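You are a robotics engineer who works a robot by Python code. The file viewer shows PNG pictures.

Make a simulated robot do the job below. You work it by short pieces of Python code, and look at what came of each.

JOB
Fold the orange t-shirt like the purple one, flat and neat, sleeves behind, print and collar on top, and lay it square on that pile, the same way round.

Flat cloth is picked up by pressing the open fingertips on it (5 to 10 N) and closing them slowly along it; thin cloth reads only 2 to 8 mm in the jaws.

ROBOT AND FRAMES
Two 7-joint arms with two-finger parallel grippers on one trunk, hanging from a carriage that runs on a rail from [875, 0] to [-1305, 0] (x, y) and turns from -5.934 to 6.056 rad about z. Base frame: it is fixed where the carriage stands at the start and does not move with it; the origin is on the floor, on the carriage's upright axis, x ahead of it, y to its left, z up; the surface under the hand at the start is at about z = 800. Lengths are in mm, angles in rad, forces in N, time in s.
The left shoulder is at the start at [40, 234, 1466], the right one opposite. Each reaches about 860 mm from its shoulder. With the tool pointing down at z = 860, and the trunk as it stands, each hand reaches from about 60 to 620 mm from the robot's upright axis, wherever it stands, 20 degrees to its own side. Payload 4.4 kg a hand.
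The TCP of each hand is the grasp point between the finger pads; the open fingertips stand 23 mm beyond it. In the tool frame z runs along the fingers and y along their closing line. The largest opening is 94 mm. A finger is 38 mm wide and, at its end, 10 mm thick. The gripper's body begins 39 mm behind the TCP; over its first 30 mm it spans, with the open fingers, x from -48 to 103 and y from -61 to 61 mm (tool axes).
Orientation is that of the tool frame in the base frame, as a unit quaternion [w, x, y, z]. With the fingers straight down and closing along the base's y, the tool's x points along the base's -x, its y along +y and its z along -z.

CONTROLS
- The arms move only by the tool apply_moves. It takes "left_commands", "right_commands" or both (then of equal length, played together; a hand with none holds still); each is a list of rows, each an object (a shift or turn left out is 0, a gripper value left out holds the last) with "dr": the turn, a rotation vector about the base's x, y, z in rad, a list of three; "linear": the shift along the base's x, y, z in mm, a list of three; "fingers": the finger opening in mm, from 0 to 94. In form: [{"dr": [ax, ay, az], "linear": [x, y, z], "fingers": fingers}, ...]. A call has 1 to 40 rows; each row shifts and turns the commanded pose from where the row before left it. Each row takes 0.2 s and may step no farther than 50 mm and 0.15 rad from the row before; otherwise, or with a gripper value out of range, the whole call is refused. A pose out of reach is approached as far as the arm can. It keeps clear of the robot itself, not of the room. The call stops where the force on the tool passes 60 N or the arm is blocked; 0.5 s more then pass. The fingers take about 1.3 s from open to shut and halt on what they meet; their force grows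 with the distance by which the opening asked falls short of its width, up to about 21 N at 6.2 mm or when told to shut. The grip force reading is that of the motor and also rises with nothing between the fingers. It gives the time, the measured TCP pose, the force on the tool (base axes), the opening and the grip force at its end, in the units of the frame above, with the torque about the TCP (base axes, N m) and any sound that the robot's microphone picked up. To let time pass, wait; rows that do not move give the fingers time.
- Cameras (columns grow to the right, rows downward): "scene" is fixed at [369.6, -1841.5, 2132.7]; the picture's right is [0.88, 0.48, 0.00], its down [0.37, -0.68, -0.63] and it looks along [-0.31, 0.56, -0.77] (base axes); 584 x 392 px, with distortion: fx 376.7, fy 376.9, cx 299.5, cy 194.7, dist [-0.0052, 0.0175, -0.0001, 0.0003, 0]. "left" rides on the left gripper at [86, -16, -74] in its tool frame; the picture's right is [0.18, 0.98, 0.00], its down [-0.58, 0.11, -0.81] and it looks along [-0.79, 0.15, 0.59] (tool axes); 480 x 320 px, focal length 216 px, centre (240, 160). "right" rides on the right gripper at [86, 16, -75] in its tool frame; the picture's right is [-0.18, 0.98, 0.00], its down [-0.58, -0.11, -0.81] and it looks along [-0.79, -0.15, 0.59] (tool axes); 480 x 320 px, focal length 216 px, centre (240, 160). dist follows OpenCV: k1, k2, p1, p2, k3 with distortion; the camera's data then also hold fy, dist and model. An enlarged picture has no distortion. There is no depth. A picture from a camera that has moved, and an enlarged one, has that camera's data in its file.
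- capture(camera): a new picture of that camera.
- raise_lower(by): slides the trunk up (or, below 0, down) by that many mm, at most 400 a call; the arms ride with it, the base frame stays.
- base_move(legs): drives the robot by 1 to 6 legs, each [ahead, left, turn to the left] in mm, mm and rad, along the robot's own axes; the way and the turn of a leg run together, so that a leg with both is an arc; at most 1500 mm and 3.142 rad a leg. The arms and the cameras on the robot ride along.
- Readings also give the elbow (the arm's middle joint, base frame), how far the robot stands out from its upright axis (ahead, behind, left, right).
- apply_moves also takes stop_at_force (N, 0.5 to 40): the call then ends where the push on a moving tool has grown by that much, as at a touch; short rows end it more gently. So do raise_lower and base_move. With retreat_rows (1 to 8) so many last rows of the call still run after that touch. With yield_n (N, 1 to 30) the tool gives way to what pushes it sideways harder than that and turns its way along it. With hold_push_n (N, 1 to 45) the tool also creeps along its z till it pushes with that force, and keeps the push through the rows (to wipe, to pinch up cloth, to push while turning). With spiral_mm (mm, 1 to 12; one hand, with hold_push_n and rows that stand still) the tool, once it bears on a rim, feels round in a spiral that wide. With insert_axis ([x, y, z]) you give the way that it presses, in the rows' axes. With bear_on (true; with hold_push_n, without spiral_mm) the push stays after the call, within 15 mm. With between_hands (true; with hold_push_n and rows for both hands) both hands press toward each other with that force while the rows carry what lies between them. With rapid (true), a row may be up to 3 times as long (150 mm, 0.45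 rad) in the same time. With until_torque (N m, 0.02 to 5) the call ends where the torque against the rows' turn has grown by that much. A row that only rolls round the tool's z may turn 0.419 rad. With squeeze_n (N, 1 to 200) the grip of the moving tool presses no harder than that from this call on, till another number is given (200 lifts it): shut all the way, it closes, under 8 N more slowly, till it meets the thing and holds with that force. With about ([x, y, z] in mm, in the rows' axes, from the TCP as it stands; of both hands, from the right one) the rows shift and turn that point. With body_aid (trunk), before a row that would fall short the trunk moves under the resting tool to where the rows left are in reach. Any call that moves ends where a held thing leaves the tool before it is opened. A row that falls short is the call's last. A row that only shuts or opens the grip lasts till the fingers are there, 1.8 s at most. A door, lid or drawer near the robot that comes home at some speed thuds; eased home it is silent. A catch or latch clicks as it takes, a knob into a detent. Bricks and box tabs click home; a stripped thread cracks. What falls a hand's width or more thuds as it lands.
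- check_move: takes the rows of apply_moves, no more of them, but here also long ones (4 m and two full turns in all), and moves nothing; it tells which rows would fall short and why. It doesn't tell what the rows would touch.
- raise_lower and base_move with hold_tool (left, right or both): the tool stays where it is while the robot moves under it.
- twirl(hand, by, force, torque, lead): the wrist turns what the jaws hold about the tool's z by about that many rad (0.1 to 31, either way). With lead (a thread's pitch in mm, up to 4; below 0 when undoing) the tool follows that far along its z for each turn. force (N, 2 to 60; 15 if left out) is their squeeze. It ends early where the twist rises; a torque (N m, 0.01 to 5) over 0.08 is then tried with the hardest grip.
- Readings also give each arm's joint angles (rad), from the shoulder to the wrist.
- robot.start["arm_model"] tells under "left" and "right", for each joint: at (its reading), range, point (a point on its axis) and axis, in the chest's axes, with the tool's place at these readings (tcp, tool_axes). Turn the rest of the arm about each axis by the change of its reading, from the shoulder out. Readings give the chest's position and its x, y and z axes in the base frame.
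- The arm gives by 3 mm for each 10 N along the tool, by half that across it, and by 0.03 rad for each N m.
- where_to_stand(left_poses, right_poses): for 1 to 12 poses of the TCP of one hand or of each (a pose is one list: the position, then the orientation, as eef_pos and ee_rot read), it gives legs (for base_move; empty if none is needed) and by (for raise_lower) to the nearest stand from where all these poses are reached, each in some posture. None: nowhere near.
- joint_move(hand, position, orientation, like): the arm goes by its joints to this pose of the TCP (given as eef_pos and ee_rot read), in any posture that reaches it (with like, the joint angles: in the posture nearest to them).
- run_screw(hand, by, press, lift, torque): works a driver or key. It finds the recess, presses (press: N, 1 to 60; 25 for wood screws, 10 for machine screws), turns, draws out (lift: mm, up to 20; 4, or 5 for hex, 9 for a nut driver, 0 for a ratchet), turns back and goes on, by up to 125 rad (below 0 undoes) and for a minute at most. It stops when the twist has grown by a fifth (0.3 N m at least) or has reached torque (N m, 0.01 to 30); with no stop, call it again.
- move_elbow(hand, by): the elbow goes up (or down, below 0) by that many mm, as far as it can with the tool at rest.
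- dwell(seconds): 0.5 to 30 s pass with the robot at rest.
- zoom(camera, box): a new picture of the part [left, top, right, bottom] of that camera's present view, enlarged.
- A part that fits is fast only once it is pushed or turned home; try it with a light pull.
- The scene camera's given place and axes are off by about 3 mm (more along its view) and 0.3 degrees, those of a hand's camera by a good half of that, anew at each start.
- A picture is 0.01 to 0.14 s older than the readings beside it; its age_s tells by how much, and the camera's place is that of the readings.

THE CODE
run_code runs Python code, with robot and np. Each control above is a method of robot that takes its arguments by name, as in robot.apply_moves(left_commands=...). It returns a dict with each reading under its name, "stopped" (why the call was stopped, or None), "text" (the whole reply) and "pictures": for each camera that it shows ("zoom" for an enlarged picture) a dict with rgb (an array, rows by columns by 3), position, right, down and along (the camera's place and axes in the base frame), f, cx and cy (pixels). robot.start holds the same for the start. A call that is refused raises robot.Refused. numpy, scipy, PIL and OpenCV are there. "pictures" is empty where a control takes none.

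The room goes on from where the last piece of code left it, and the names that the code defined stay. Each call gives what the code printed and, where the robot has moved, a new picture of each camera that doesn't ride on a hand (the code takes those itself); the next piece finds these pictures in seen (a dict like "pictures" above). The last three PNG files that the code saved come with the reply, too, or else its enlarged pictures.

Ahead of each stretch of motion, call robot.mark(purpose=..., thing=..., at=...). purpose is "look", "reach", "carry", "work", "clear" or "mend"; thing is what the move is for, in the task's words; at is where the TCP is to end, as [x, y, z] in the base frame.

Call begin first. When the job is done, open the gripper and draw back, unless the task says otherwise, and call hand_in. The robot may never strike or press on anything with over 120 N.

Request:
begin()

```text
The code runs in /workdir/runs/start0.
time: 0.0
left_eef_pos: [560.8, 267.7, 1121.1]
left_ee_rot: [0.0, 0.0, 1.0, 0.0]
left_wrist_force: [0.0, 0.0, 0.0]
left_torque: [0.0, 0.0, 0.0]
left_width: 94.1
left_gripper_force: 0.1
left_joint angles: [0.555, 0.257, -0.218, 1.513, 0.367, -2.004, 0.216]
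left_elbow: [258.0, 323.0, 1173.0]
right_eef_pos: [549.4, -240.2, 1044.2]
right_ee_rot: [0.001, 0.001, 1.0, -0.001]
right_wrist_force: [0.0, 0.0, 0.0]
right_torque: [0.0, 0.0, 0.0]
right_width: 94.1
right_gripper_force: 0.1
right_joint angles: [0.693, 0.541, -0.867, 1.424, 0.836, -1.585, 0.609]
right_elbow: [268.0, -407.0, 1223.0]
trunk travel left (down, up): [-683.0, 87.0]
robot x, y, heading: [-0.5, -1.4, 0.001]
stands out: [610.0, 90.0, 390.0, 490.0]
chest position: [-0.0, -0.0, 1466.2]
chest axes: [[1.0, 0.0, 0.0], [0.0, 1.0, 0.0], [0.0, 0.0, 1.0]]
at 0 s; pictures: scene
```

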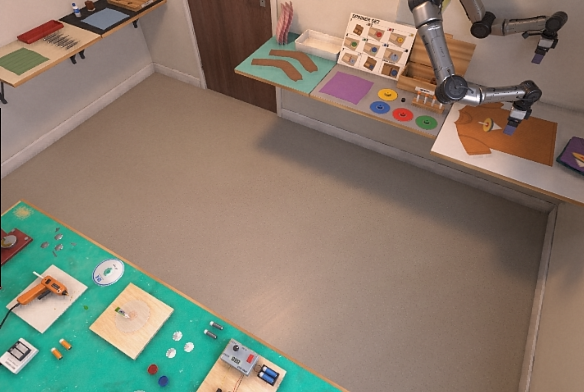

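```python
from PIL import Image
import json
print(robot.start.keys())
print(robot.start['arm_model'])
z=robot.zoom(camera='scene',box=[420,70,584,220])
print(z['text'])
Image.fromarray(z['pictures']['zoom']['rgb']).save('z.png')
for c in ['left','right']:
    r=robot.capture(camera=c); p=r['pictures'][c]
    print({k:v for k,v in p.items() if k!='rgb'})
    Image.fromarray(p['rgb']).resize((960,640),Image.LANCZOS).save(c+'.png')
```

```text
dict_keys(['stopped', 'text', 'time', 'left_eef_pos', 'left_ee_rot', 'left_wrist_force', 'left_torque', 'left_width', 'left_gripper_force', 'left_joint angles', 'left_elbow', 'right_eef_pos', 'right_ee_rot', 'right_wrist_force', 'right_torque', 'right_width', 'right_gripper_force', 'right_joint angles', 'right_elbow', 'trunk travel left (down, up)', 'robot x, y, heading', 'stands out', 'chest position', 'chest axes', 'pictures', 'arm_model'])
{'left': {'at': [0.55554, 0.25674, -0.21904, 1.51285, 0.36617, -2.00364, 0.21642], 'range': [[-1.15192, 2.96706], [-0.40143, 2.56563], [-2.56563, 2.56563], [0.03491, 2.51327], [-2.86234, 2.86234], [-2.00713, 2.00713], [-3.00197, 3.00197]], 'point': [[40.0, 161.4, 0.0], [40.0, 234.4, 0.0], [97.3, 262.9, -92.3], [257.9, 322.9, -293.1], [364.6, 310.8, -275.9], [560.8, 267.7, -183.0], [560.8, 267.7, -238.0]], 'axis': [[0.0, -1.0, 0.0], [0.8496, 0.0, 0.5274], [-0.5101, -0.2539, 0.8218], [-0.0539, -0.9441, -0.3251], [-0.8865, 0.1951, -0.4196], [-0.2148, -0.9767, -0.0002], [-0.0001, -0.0002, 1.0]], 'slides': [False, False, False, False, False, False, False], 'tcp': [560.8, 267.7, -345.0], 'tool_axes': [[-1.0, 0.0, -0.0001], [0.0, 1.0, 0.0002], [0.0001, 0.0002, -1.0]]}, 'right': {'at': [0.69307, 0.54123, -0.86691, 1.42349, 0.83689, -1.58406, 0.60842], 'range': [[-1.15192, 2.96706], [-0.40143, 2.56563],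 [-2.56563, 2.56563], [0.03491, 2.51327], [-2.86234, 2.86234], [-2.00713, 2.00713], [-3.00197, 3.00197]], 'point': [[40.0, -161.4, 0.0], [40.0, -234.3, 0.0], [101.5, -292.2, -74.1], [268.5, -406.8, -243.4], [367.5, -366.3, -262.9], [549.3, -240.0, -260.0], [549.3, -240.1, -315.0]], 'axis': [[0.0, -1.0, 0.0], [-0.7693, 0.0, -0.6389], [0.5476, -0.5151, -0.6594], [0.3734, -0.5547, 0.7435], [0.8211, 0.5706, 0.0134], [0.5707, -0.8212, 0.0016], [0.001, -0.0012, -1.0]], 'slides': [False, False, False, False, False, False, False], 'tcp': [549.4, -240.2, -422.0], 'tool_axes': [[-1.0, 0.0012, -0.001], [0.0012, 1.0, -0.0012], [0.001, -0.0012, -1.0]]}}
2.61 times; it has an f, cx and cy of its own
{'position': array([ 473.9,  251.2, 1194.6]), 'right': array([-0.1856,  0.9826,  0.0013]), 'down': array([0.5818, 0.1089, 0.806 ]), 'along': array([ 0.7918,  0.1503, -0.592 ]), 'f': 215.9, 'cx': 240.0, 'cy': 160.0, 'age_s': 0.046}
{'position': array([ 462.2, -224.1, 1118.4]), 'right': array([ 1.838e-01,  9.830e-01, -4.000e-04]), 'down': array([ 0.5815, -0.1084,  0.8063]), 'along': array([ 0.7925, -0.1484, -0.5915]), 'f': 215.9, 'cx': 240.0, 'cy': 160.0, 'age_s': 0.047}
at 0 s; pictures: z.png, left.png, right.png
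```

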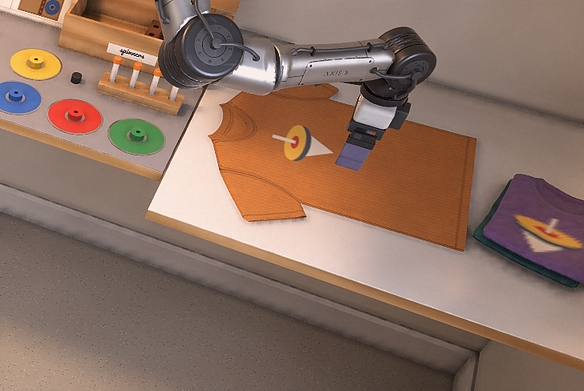

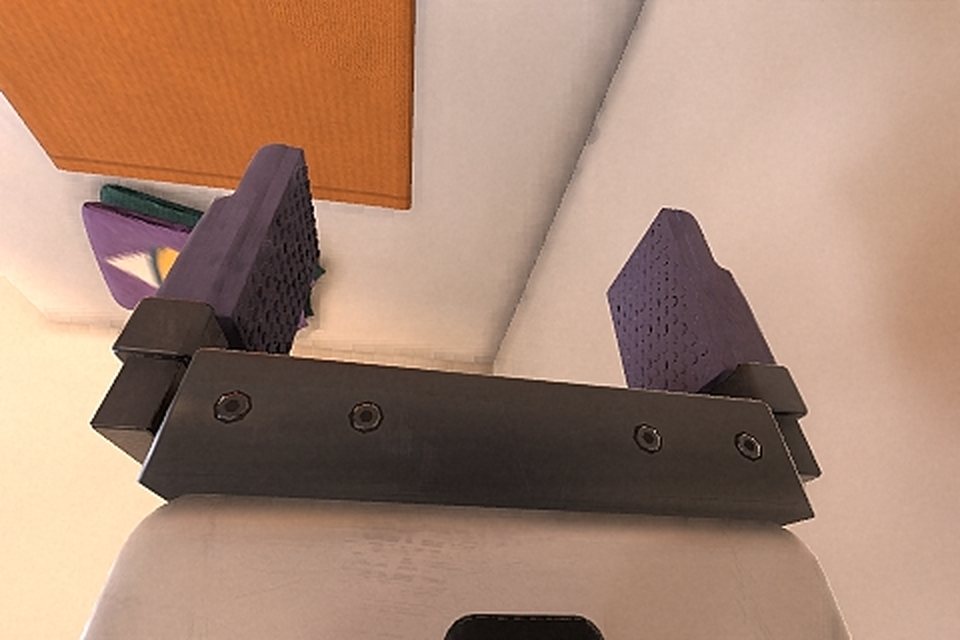

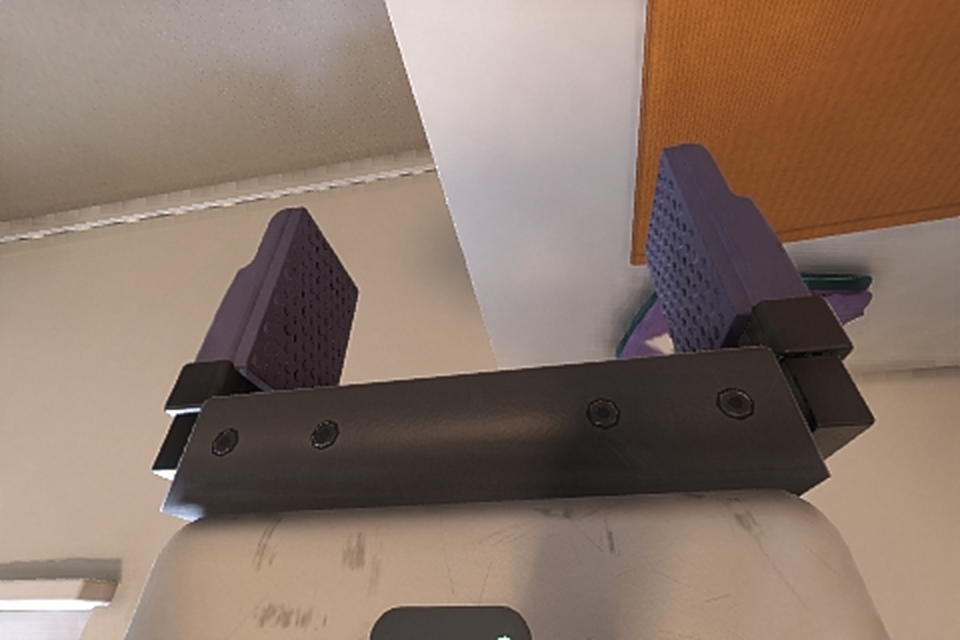

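```python
import cv2
from PIL import ImageDraw
def proj(p,P):
    P=np.asarray(P,float); d=P-p['position']
    x=d@p['right']; y=d@p['down']; zz=d@p['along']
    zz=np.where(zz>1,zz,np.nan)
    x=x/zz;y=y/zz
    if p.get('dist') is not None:
        k1,k2,p1,p2,k3=p['dist']; r2=x*x+y*y; s=1+k1*r2+k2*r2*r2+k3*r2**3
        x,y=x*s+2*p1*x*y+p2*(r2+2*x*x), y*s+p1*(r2+2*y*y)+2*p2*x*y
    return np.stack([p['f']*x+p['cx'],p.get('fy',p['f'])*y+p['cy']],-1)
def ray(p,u,v):
    x=(u-p['cx'])/p['f'];y=(v-p['cy'])/p.get('fy',p['f'])
    if p.get('dist') is not None:
        x,y=cv2.undistortPoints(np.array([[[x,y]]],float),np.eye(3),np.array(p['dist'],float))[0,0]
    return p['along']+x*p['right']+y*p['down']
def bp(p,u,v,z=800):
    d=ray(p,u,v); return p['position']+d*(z-p['position'][2])/d[2]
def ortho(p,x0,x1,y0,y1,z=800,s=1.0,grid=50,name=None):
    xs=np.arange(x0,x1,1/s); ys=np.arange(y1,y0,-1/s)
    X,Y=np.meshgrid(xs,ys); uv=proj(p,np.stack([X,Y,np.full_like(X,z)],-1))
    uv=np.nan_to_num(uv,nan=-99).astype(np.float32)
    im=cv2.remap(p['rgb'],uv[...,0],uv[...,1],cv2.INTER_CUBIC)
    I=Image.fromarray(im)
    if grid:
        d=ImageDraw.Draw(I,'RGBA')
        for x in range(int(np.ceil(x0/grid))*grid,int(x1),grid):
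            d.line([((x-x0)*s,0),((x-x0)*s,I.size[1])],fill=(0,255,255,70)); d.text(((x-x0)*s+2,2),str(x),fill=(0,0,255,255))
        for y in range(int(np.ceil(y0/grid))*grid,int(y1),grid):
            d.line([(0,(y1-y)*s),(I.size[0],(y1-y)*s)],fill=(0,255,255,70)); d.text((2,(y1-y)*s+2),str(y),fill=(0,0,255,255))
    if name: I.save(name)
    return I
Z0=z['pictures']['zoom']
print({k:v for k,v in Z0.items() if k!='rgb'})
ortho(Z0,0,1250,-450,450,s=1,name='o.png')
z2=robot.zoom(camera='scene',box=[524,120,584,180])['pictures']['zoom']
Image.fromarray(z2['rgb']).resize((1168,784),Image.LANCZOS).save('z2.png')
z3=robot.zoom(camera='scene',box=[440,85,540,165])['pictures']['zoom']
Image.fromarray(z3['rgb']).resize((1168,784),Image.LANCZOS).save('z3.png')
```

```text
{'position': array([  369.6, -1841.5,  2132.7]), 'right': array([0.8754, 0.4834, 0.    ]), 'down': array([ 0.3737, -0.6767, -0.6344]), 'along': array([-0.3067,  0.5553, -0.773 ]), 'f': 983.3, 'cx': -194.8, 'cy': 325.3, 'age_s': 0.113}
at 0 s; pictures: o.png, z2.png, z3.png
```

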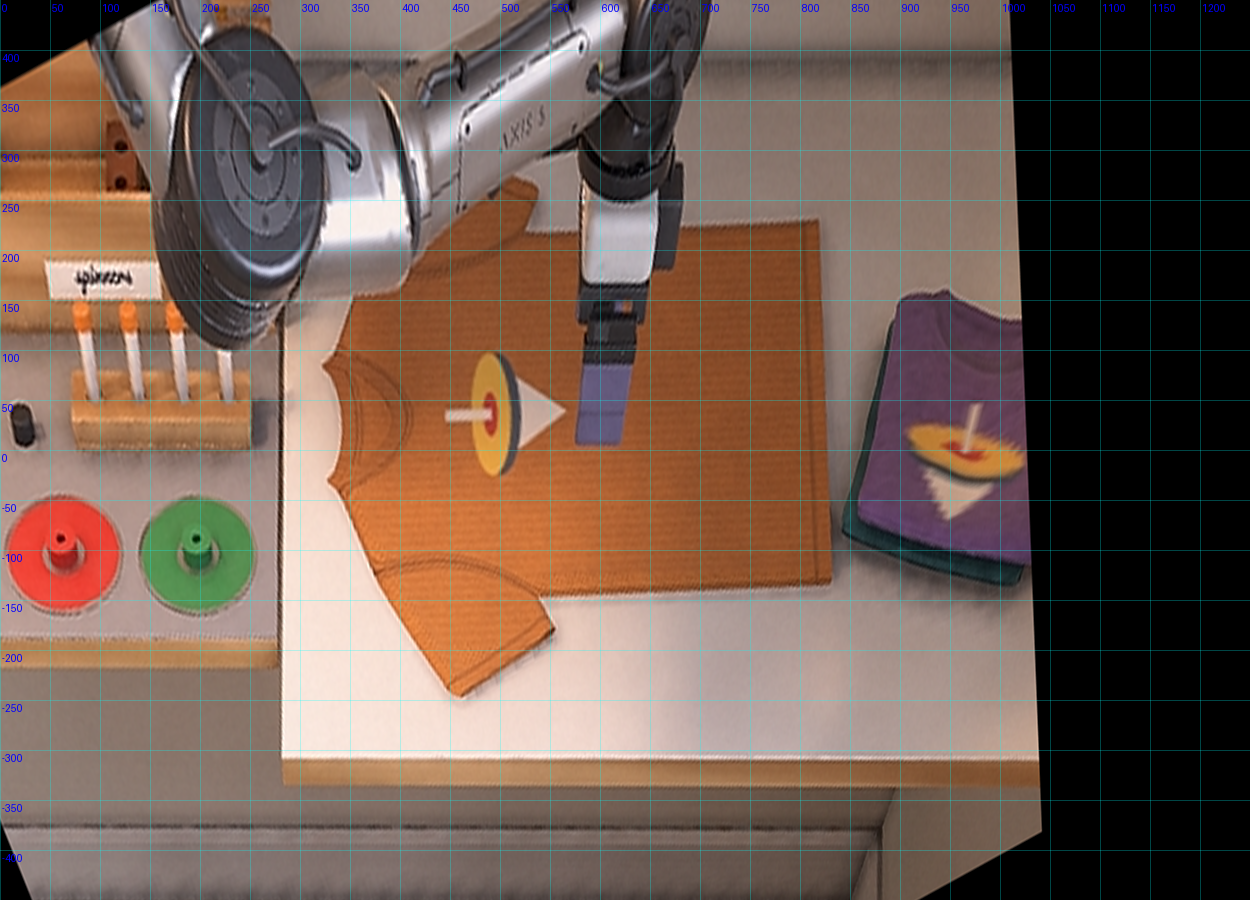

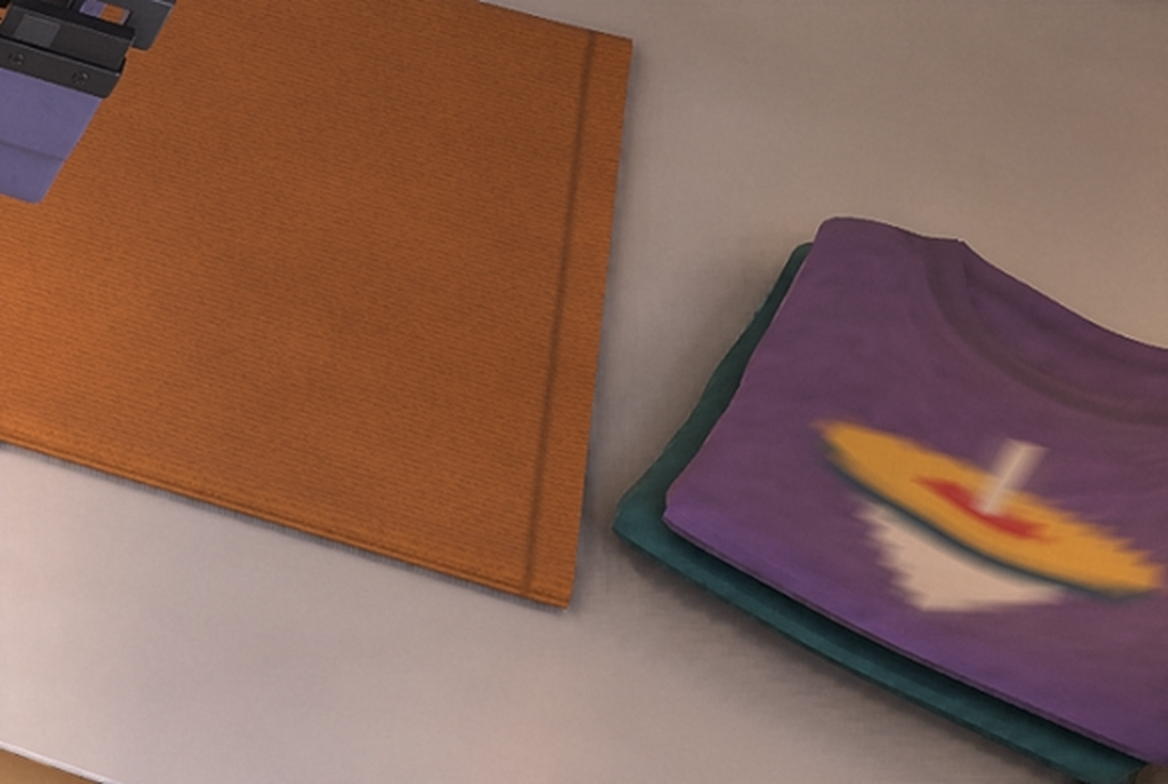

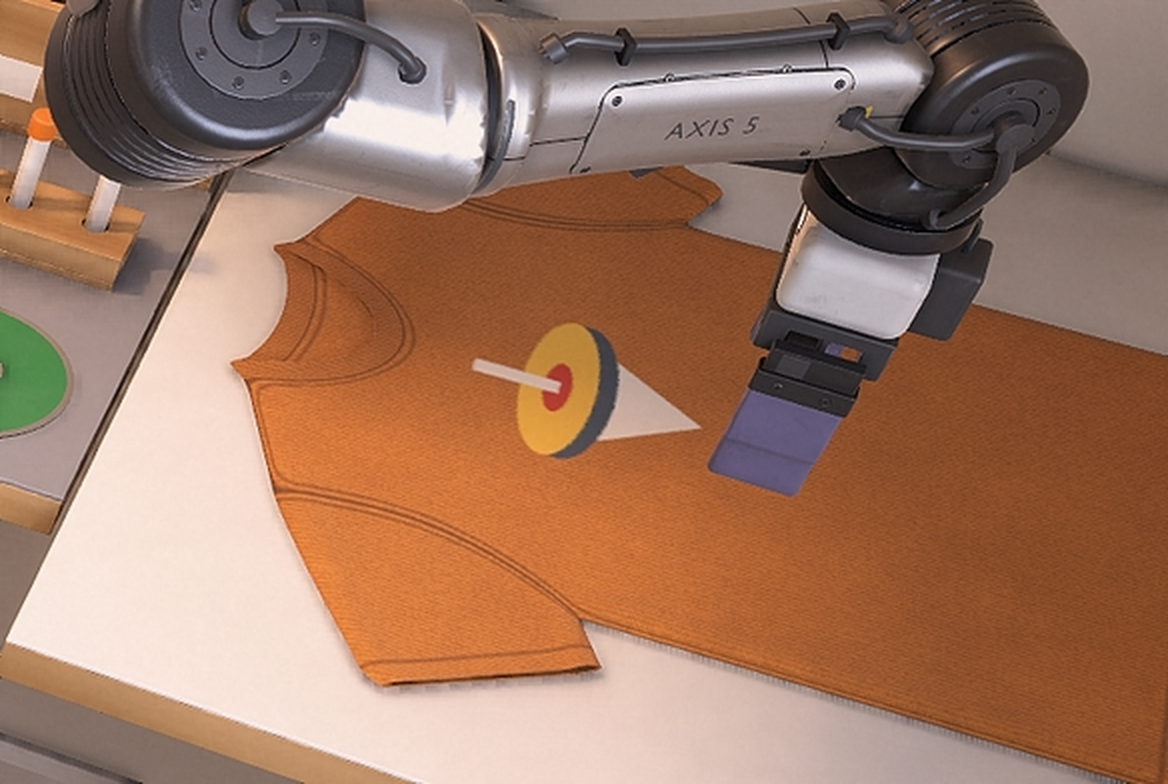

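```python
L0=robot.capture(camera='left')['pictures']['left']; R0=robot.capture(camera='right')['pictures']['right']
zl=robot.zoom(camera='left',box=[0,60,240,220])['pictures']['zoom']
Image.fromarray(zl['rgb']).resize((1200,800),Image.LANCZOS).save('zl.png')
ortho(L0,400,1600,-450,450,s=1,name='ol.png')
ortho(R0,400,1600,-450,450,s=1,name='or.png')
```

```text
at 0 s; pictures: zl.png, ol.png, or.png
```

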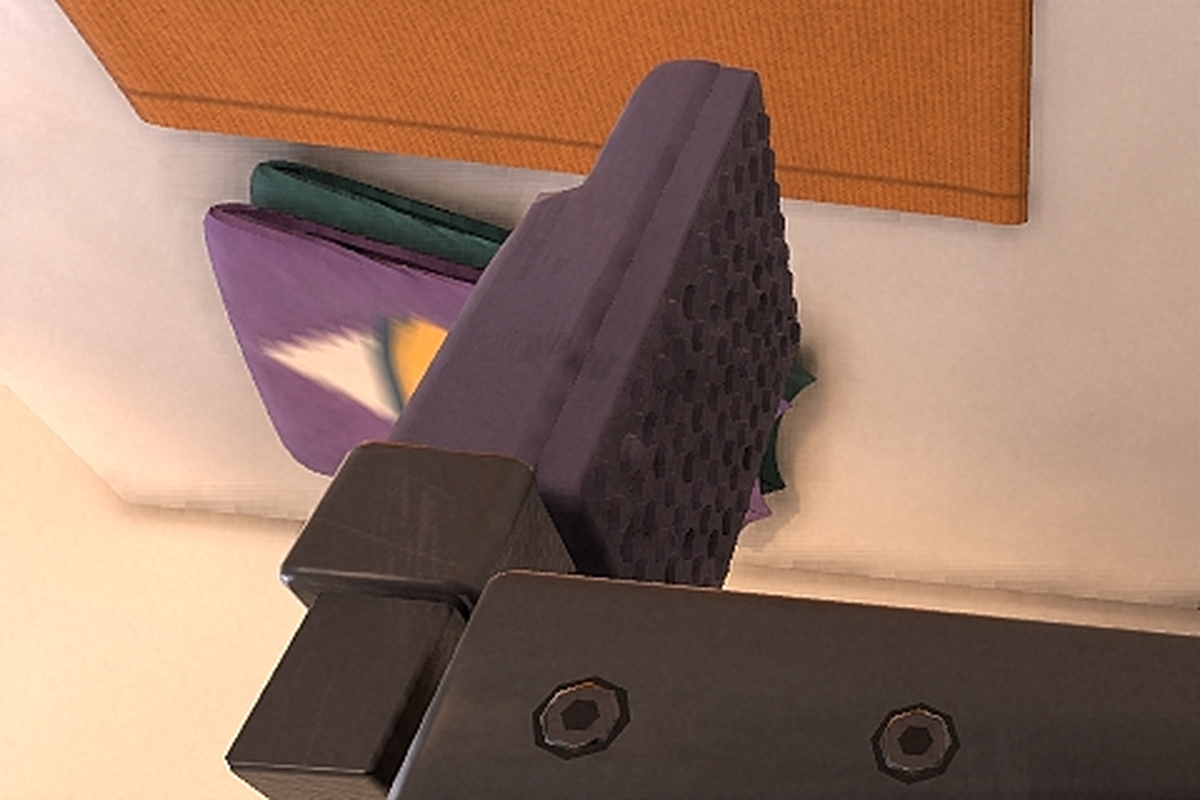

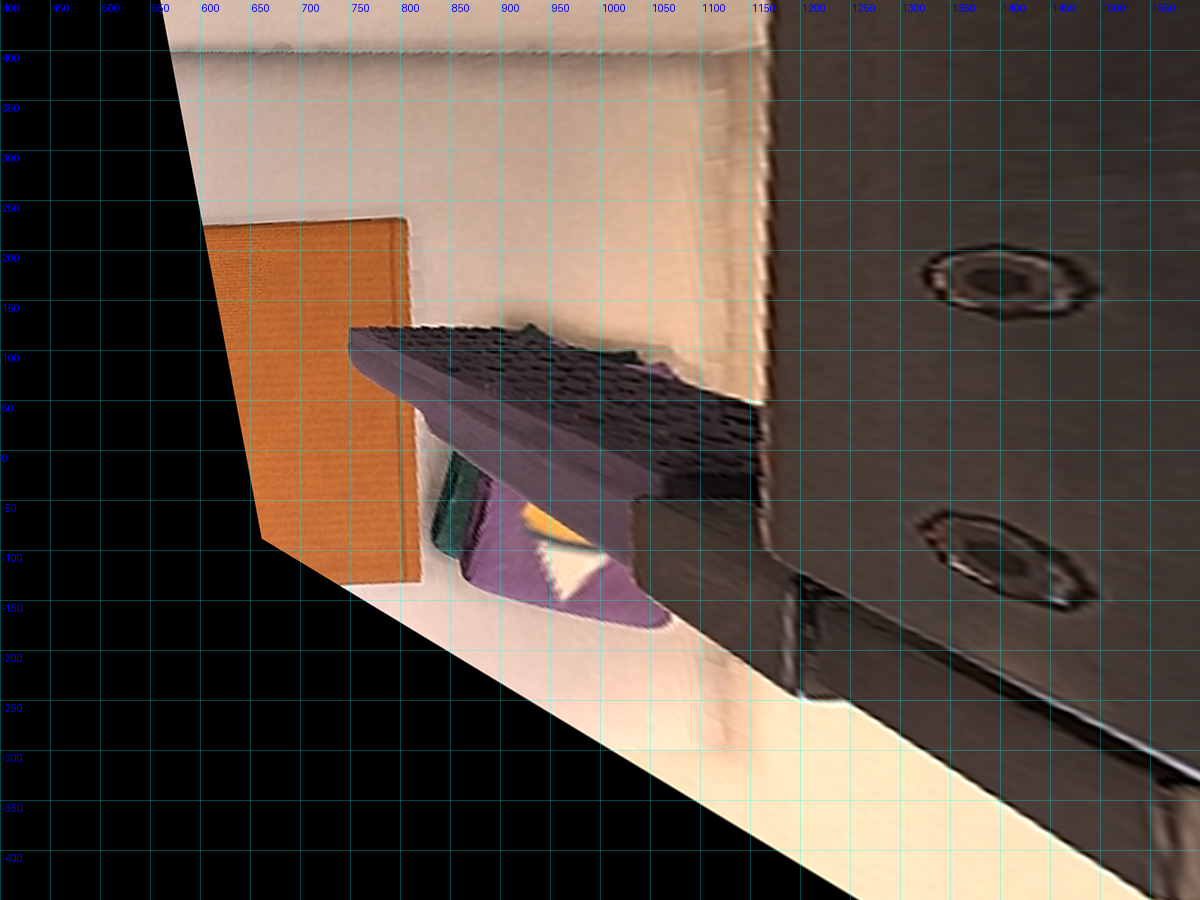

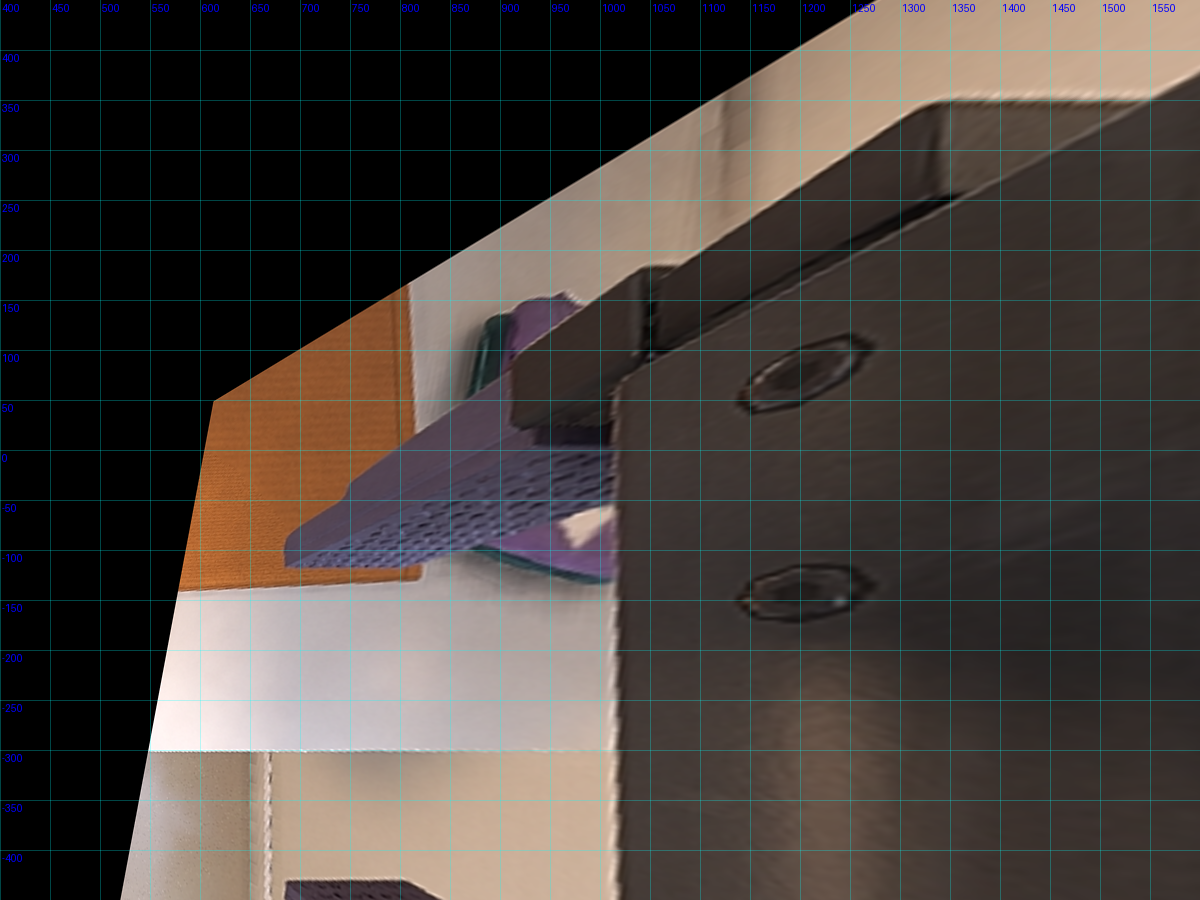

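```python
r=robot.check_move(left_commands=[{'linear':[-300,-100,0]}],right_commands=[{'linear':[-300,0,0]}])
print(r)
r=robot.where_to_stand(left_poses=[[365,127,823,0,0,1,0],[365,127,1023,0,0,1,0],[365,-66,823,0,0,1,0]],right_poses=[[800,146,823,0,1,0,0],[800,146,1023,0,1,0,0],[800,-46,823,0,1,0,0]])
print(r)
za=robot.zoom(camera='scene',box=[380,0,584,136])['pictures']['zoom']
Image.fromarray(za['rgb']).resize((1168,784),Image.LANCZOS).save('za.png')
zb=robot.zoom(camera='scene',box=[395,20,495,120])['pictures']['zoom']
Image.fromarray(zb['rgb']).resize((1168,784),Image.LANCZOS).save('zb.png')
zc=robot.zoom(camera='left',box=[150,50,270,130])['pictures']['zoom']
Image.fromarray(zc['rgb']).resize((1200,800),Image.LANCZOS).save('zc.png')
```

```text
{'stopped': None, 'text': 'every row is in reach', 'every row is in reach': '', 'pictures': {}}
{'stopped': None, 'text': 'legs: [[600.0, 0.0, 0.0]]\nby: -100.0', 'legs': [[600.0, 0.0, 0.0]], 'by': -100.0, 'pictures': {}}
at 0 s; pictures: scene, za.png, zb.png, zc.png
```

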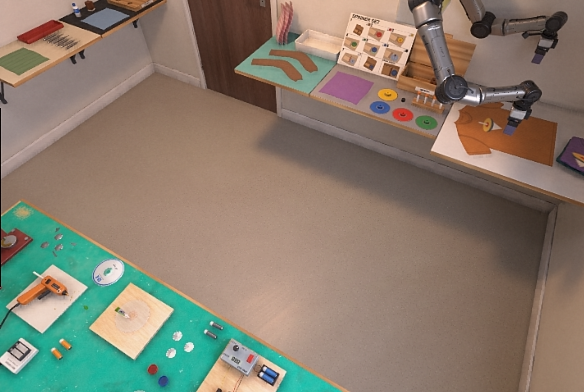

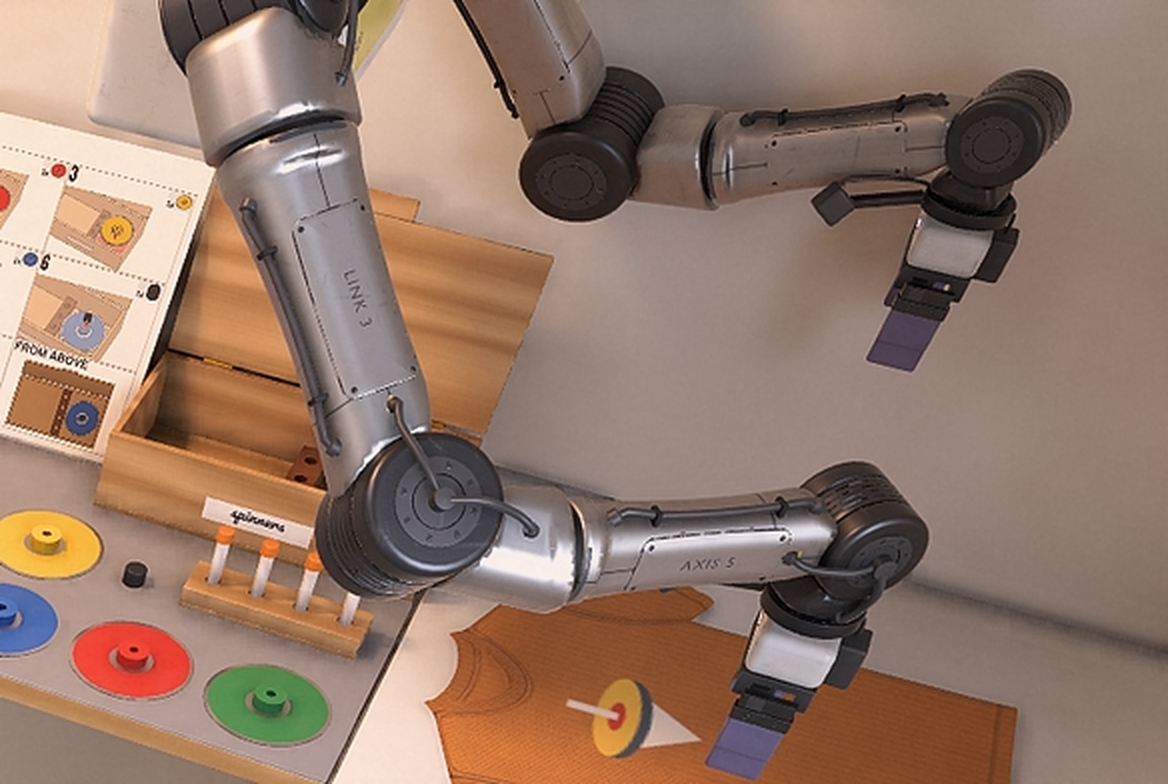

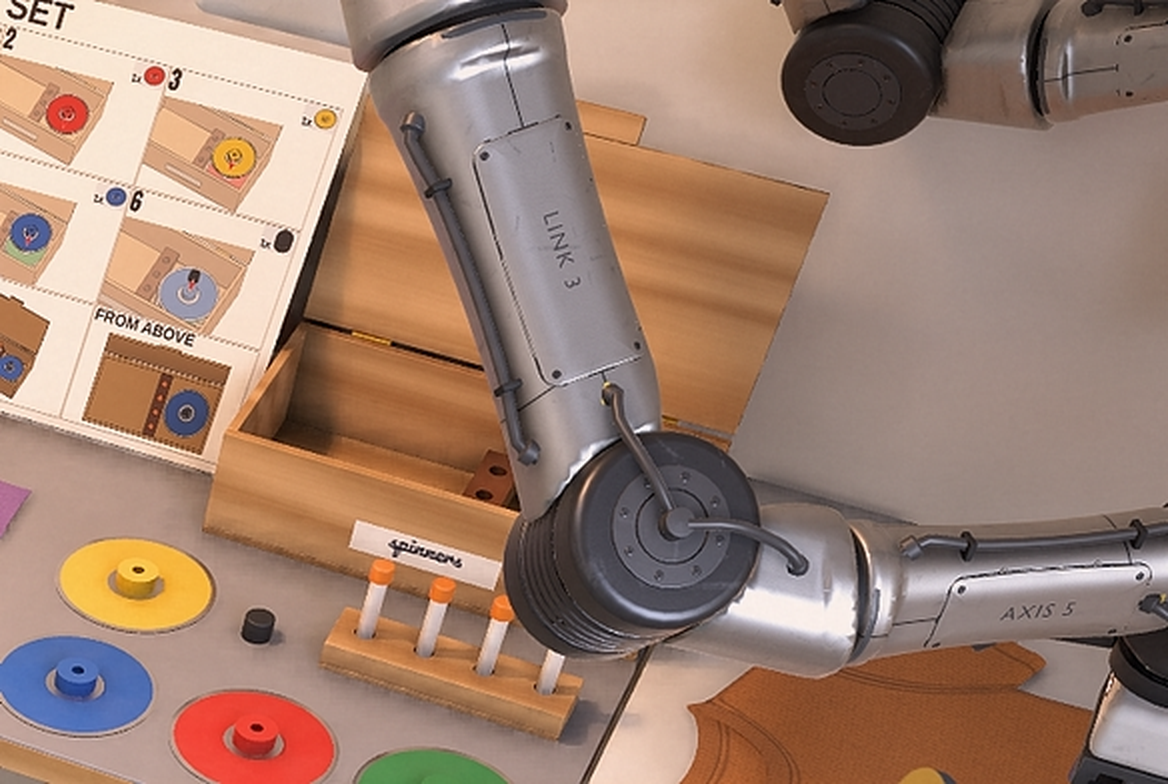

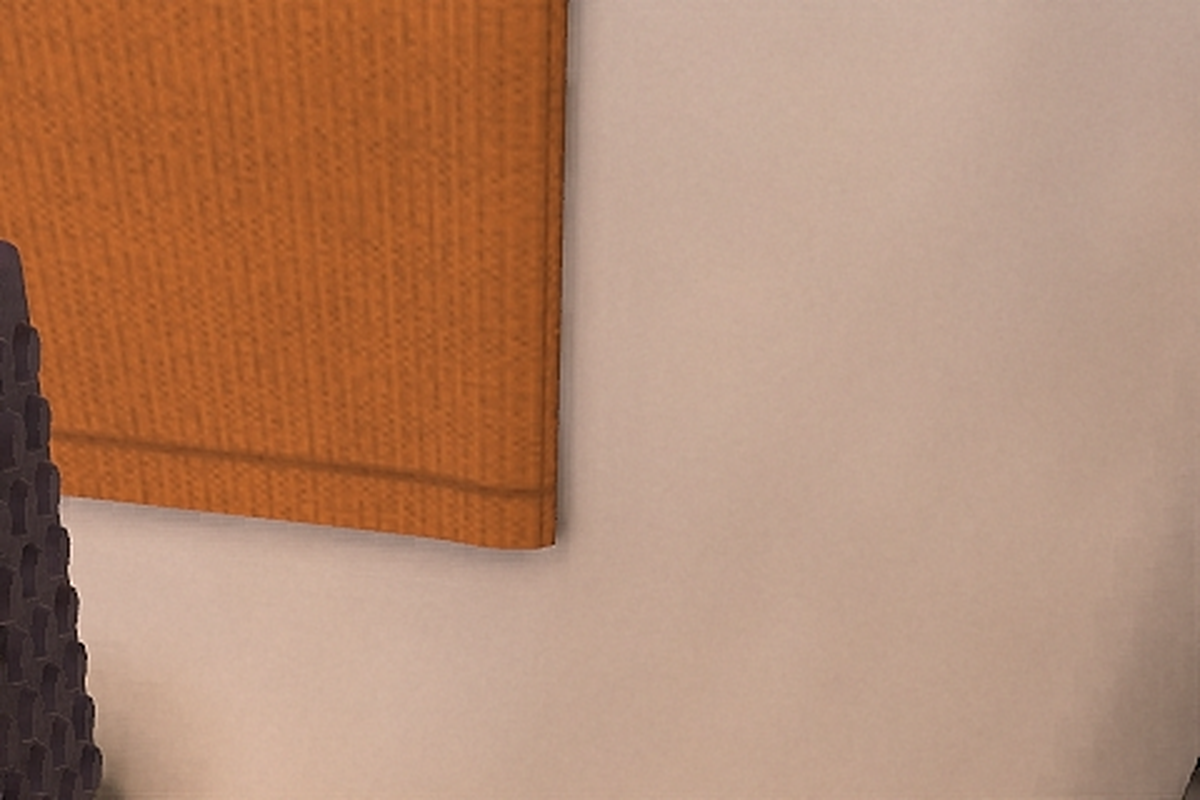

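```python
print(zb['rgb'].shape, za['rgb'].shape)
def on_plane(p,u,v,ax,val):
    d=ray(p,u,v); return p['position']+d*(val-p['position'][ax])/d[ax]
b=bp(zb,203/2,527/2,800); print('box front-left-bottom',b)
print('box front-left-top',on_plane(zb,225/2,430/2,1,b[1]))
t=on_plane(zb,225/2,430/2,1,b[1])[2]
hb=bp(zb,305/2,322/2,t); print('hinge left',hb,'hinge right',bp(zb,735/2,442/2,t))
hr=bp(zb,735/2,442/2,t)
print('lid top right',on_plane(zb,830/2,192/2,0,hr[0]))
print('rack',bp(zb,562/2,740/2,800),bp(zb,320/2,665/2,800), on_plane(zb,502/2,600/2,1,25))
print('chest in za',2*proj(za,[0,0,1466]),2*proj(za,[0,0,1300]))
print('grey thing on axis plane',on_plane(za,90/2,115/2,1,-90),on_plane(za,90/2,115/2,1,400))
# fingertips for calibration
for nm,P in [('R',[549.4-19,-240.2-57,1021]),('R',[549.4+19,-240.2-57,1021]),('L',[560.8-19,267.7-57,1098]),('L',[560.8+19,267.7-57,1098])]:
    print(nm,2*proj(za,P))
zd=robot.zoom(camera='left',box=[200,130,320,210])['pictures']['zoom']
Image.fromarray(zd['rgb']).resize((1200,800),Image.LANCZOS).save('zd.png')
ze=robot.zoom(camera='left',box=[0,110,120,190])['pictures']['zoom']
Image.fromarray(ze['rgb']).resize((1200,800),Image.LANCZOS).save('ze.png')
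zf=robot.zoom(camera='scene',box=[440,0,584,392])['pictures']['zoom']
Image.fromarray(zf['rgb']).resize((zf['rgb'].shape[1]*2,zf['rgb'].shape[0]*2),Image.LANCZOS).save('zf.png')
```

```text
(391, 584, 3) (391, 584, 3)
box front-left-bottom [-53.65704943 120.72165382 800.        ]
box front-left-top [-54.0551538  120.72165382 883.95951115]
hinge left [-49.09212386 290.14560717 883.95951115] hinge right [280.38900477 287.71554275 883.95951115]
lid top right [ 280.38900477  267.43984381 1089.41702512]
rack [2.55575865e+02 6.81488149e-01 8.00000000e+02] [7.83890308e+01 3.46781759e-01 8.00000000e+02] [183.56453389  25.         877.8186972 ]
chest in za [ 280.92957824 -142.95660838] [227.3035348   76.27907271]
grey thing on axis plane [ -83.2865954   -90.         1286.63241419] [-209.98624241  400.         1049.93637248]
R [690.42345929 755.29870418]
R [742.08009301 771.32718822]
L [850.07017666 351.42100213]
L [896.68495103 363.06663806]
at 0 s; pictures: zd.png, ze.png, zf.png
```

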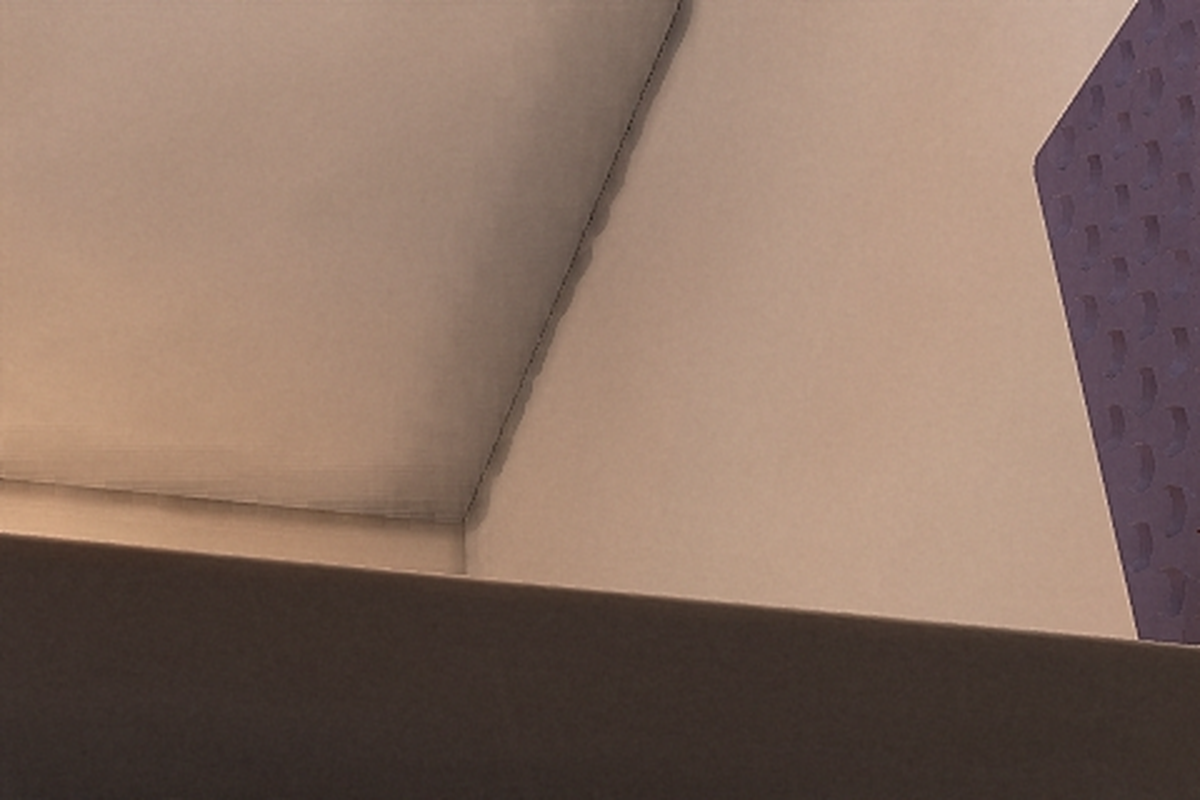

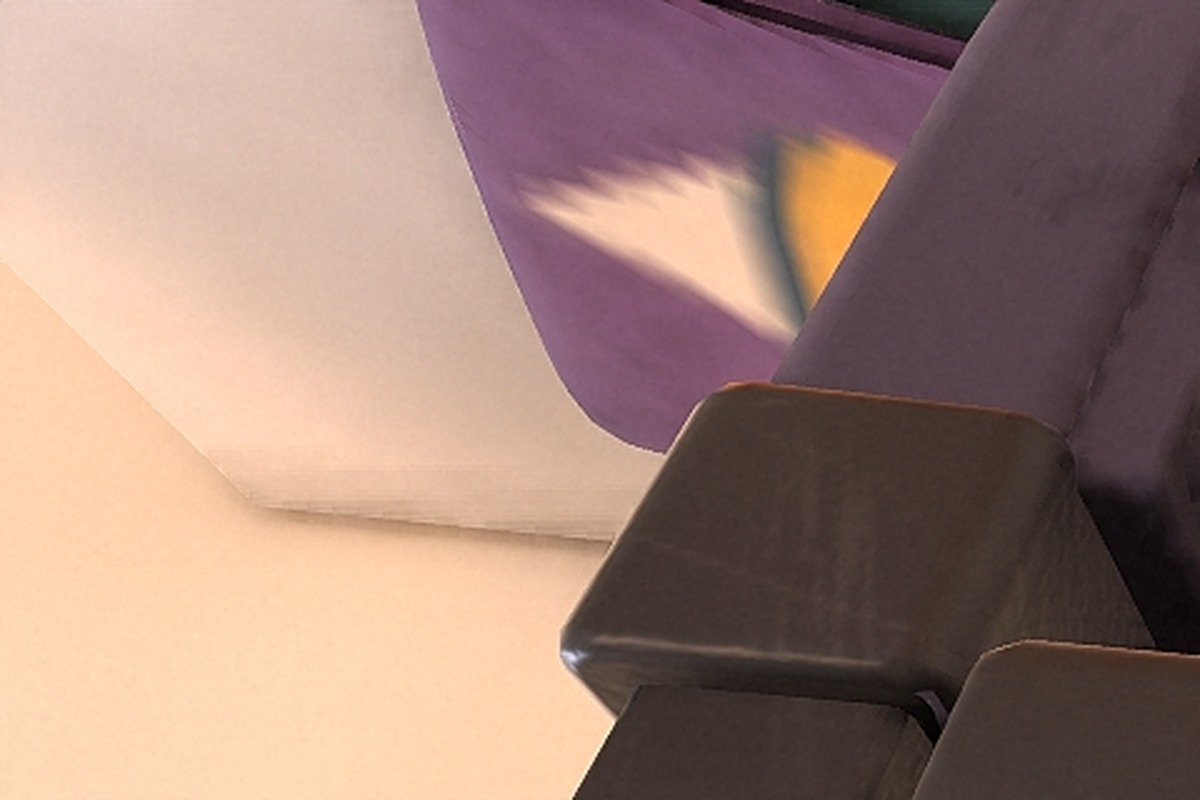

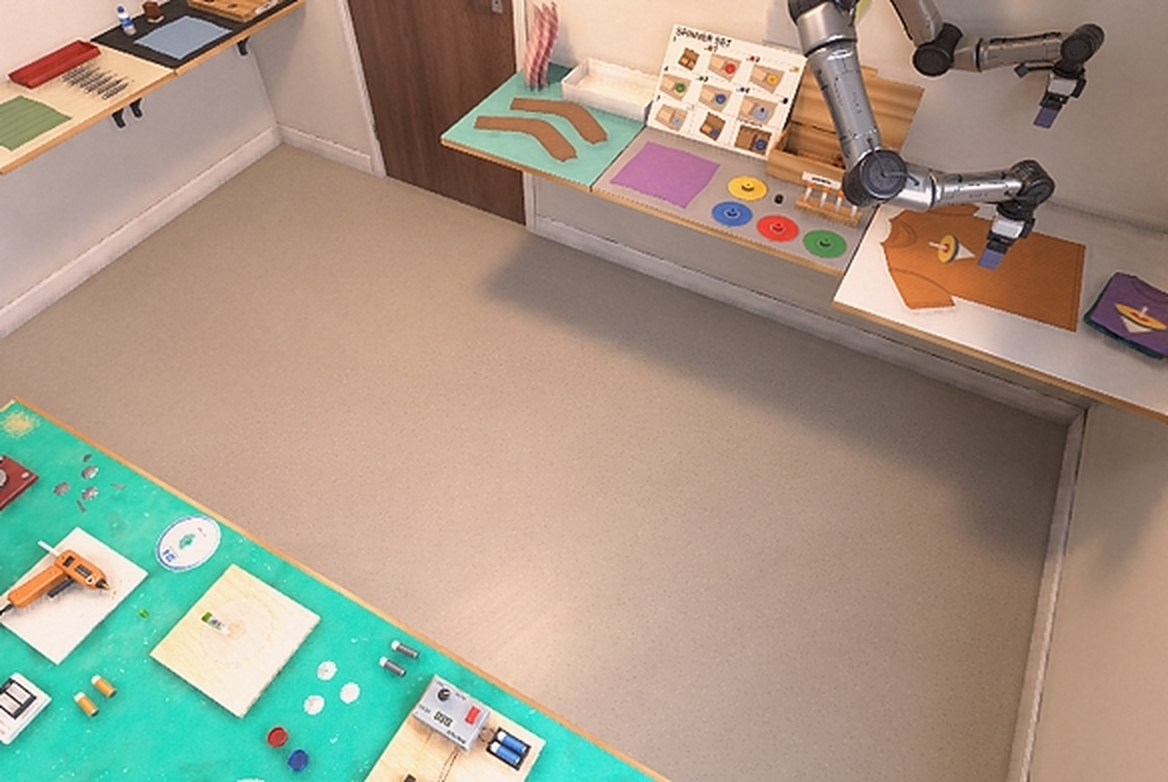

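```python
sz=zd['rgb'].shape[1]/1200
print('corner',bp(zd,465*sz,522*sz),bp(zd,2*sz,478*sz),bp(zd,682*sz,2*sz))
print('far edge',bp(ze,252*sz,507*sz),bp(ze,610*sz,541*sz))
print('floor corner',bp(zf,1076/2,415/2,0),bp(zf,1012/2,780/2,0),bp(zf,530/2,232/2,0))
def tri(obs):
    A=np.zeros((3,3));b=np.zeros(3)
    for p,u,v in obs:
        d=ray(p,u,v);d=d/np.linalg.norm(d);M=np.eye(3)-np.outer(d,d);A+=M;b+=M@p['position']
    X=np.linalg.solve(A,b)
    return X,[np.round(proj(p,X)-[u,v],1) for p,u,v in obs]
print('hem corner +y L',bp(zc,555*sz,546*sz))
print('hem -y', tri([(L0,57/2,168/2),(R0,633/2,264/2)]))
# fit a small rotation of the scene camera
from scipy.spatial.transform import Rotation as Rot
from scipy.optimize import least_squares
obs=[(za,[549.4-19,-240.2-57,1021],(705/2,766/2)),(za,[549.4+19,-240.2-57,1021],(755/2,781/2)),
     (za,[560.8-19,267.7-57,1098],(866/2,361/2)),(za,[560.8+19,267.7-57,1098],(912/2,372/2)),
     (z2,[807,233,802],(632/2,39/2)),(z2,[820.5,-130,802],(569/2,608/2))]
def corr(p,w):
    q=dict(p);R=Rot.from_rotvec(w[:3]).as_matrix()
    for k in ['right','down','along']: q[k]=R@p[k]
    q['position']=p['position']+w[3:6]*1000
    return q
def res(w): return np.concatenate([(proj(corr(p,w),P)-uv)/p['f']*1700/2 for p,P,uv in obs]+[w[:3]/0.005,w[3:]/0.004])
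W=least_squares(res,np.zeros(6)).x; print(W,np.round(res(W),1))
def sc(box):
    return corr(robot.zoom(camera='scene',box=box)['pictures']['zoom'],W)
S1=sc([440,85,584,181])
ortho(S1,280,1080,-300,320,z=802,s=1.5,name='o.png')
ortho(corr(z2,W),780,1080,-180,180,z=836,s=3,name='o2.png',grid=20)
ortho(zl,780,1140,-180,180,z=836,s=3,name='o3.png',grid=20)
print('tip', tri([(corr(z2,W),921/2,610/2),(ze,522*sz,199*sz)]))
print('corner', tri([(corr(z2,W),665/2,515/2),(zl,207*0.4,212*0.4)]))
```

```text
corner [1129.69522269  399.31633271  800.        ] [1129.83248225  234.78003287  800.        ] [859.60376446 399.15565739 800.        ]
far edge [1127.48871994 -301.30802363  800.        ] [1127.32970664 -201.19125855  800.        ]
floor corner [1155.42352994  452.92892152    0.        ] [1142.72957845 -899.96792809    0.        ] [-1067.28691372   385.83314187     0.        ]
hem corner +y L [805.83363268 234.07332223 800.        ]
hem -y (array([ 815.95073726, -127.43361362,  803.95413209]), [array([ 0. , -0.2]), array([0. , 0.1])])
[ 0.00109759  0.00134469  0.00477607 -0.00252188  0.00050717  0.00116266] [-0.5 -0.5  0.2 -0.1 -0.5 -0.3 -0.2  0.   0.6  0.7  0.1 -0.   0.2  0.3
  1.  -0.6  0.1  0.3]
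tip (array([ 918.97373089, -114.80651247,  836.40046469]), [array([-2.4,  0.7]), array([0.8, 2.4])])
corner (array([835.79808078, -99.86713615, 832.07129623]), [array([ 0.2, -0. ]), array([-0. , -0.2])])
at 0 s; pictures: o.png, o2.png, o3.png
```

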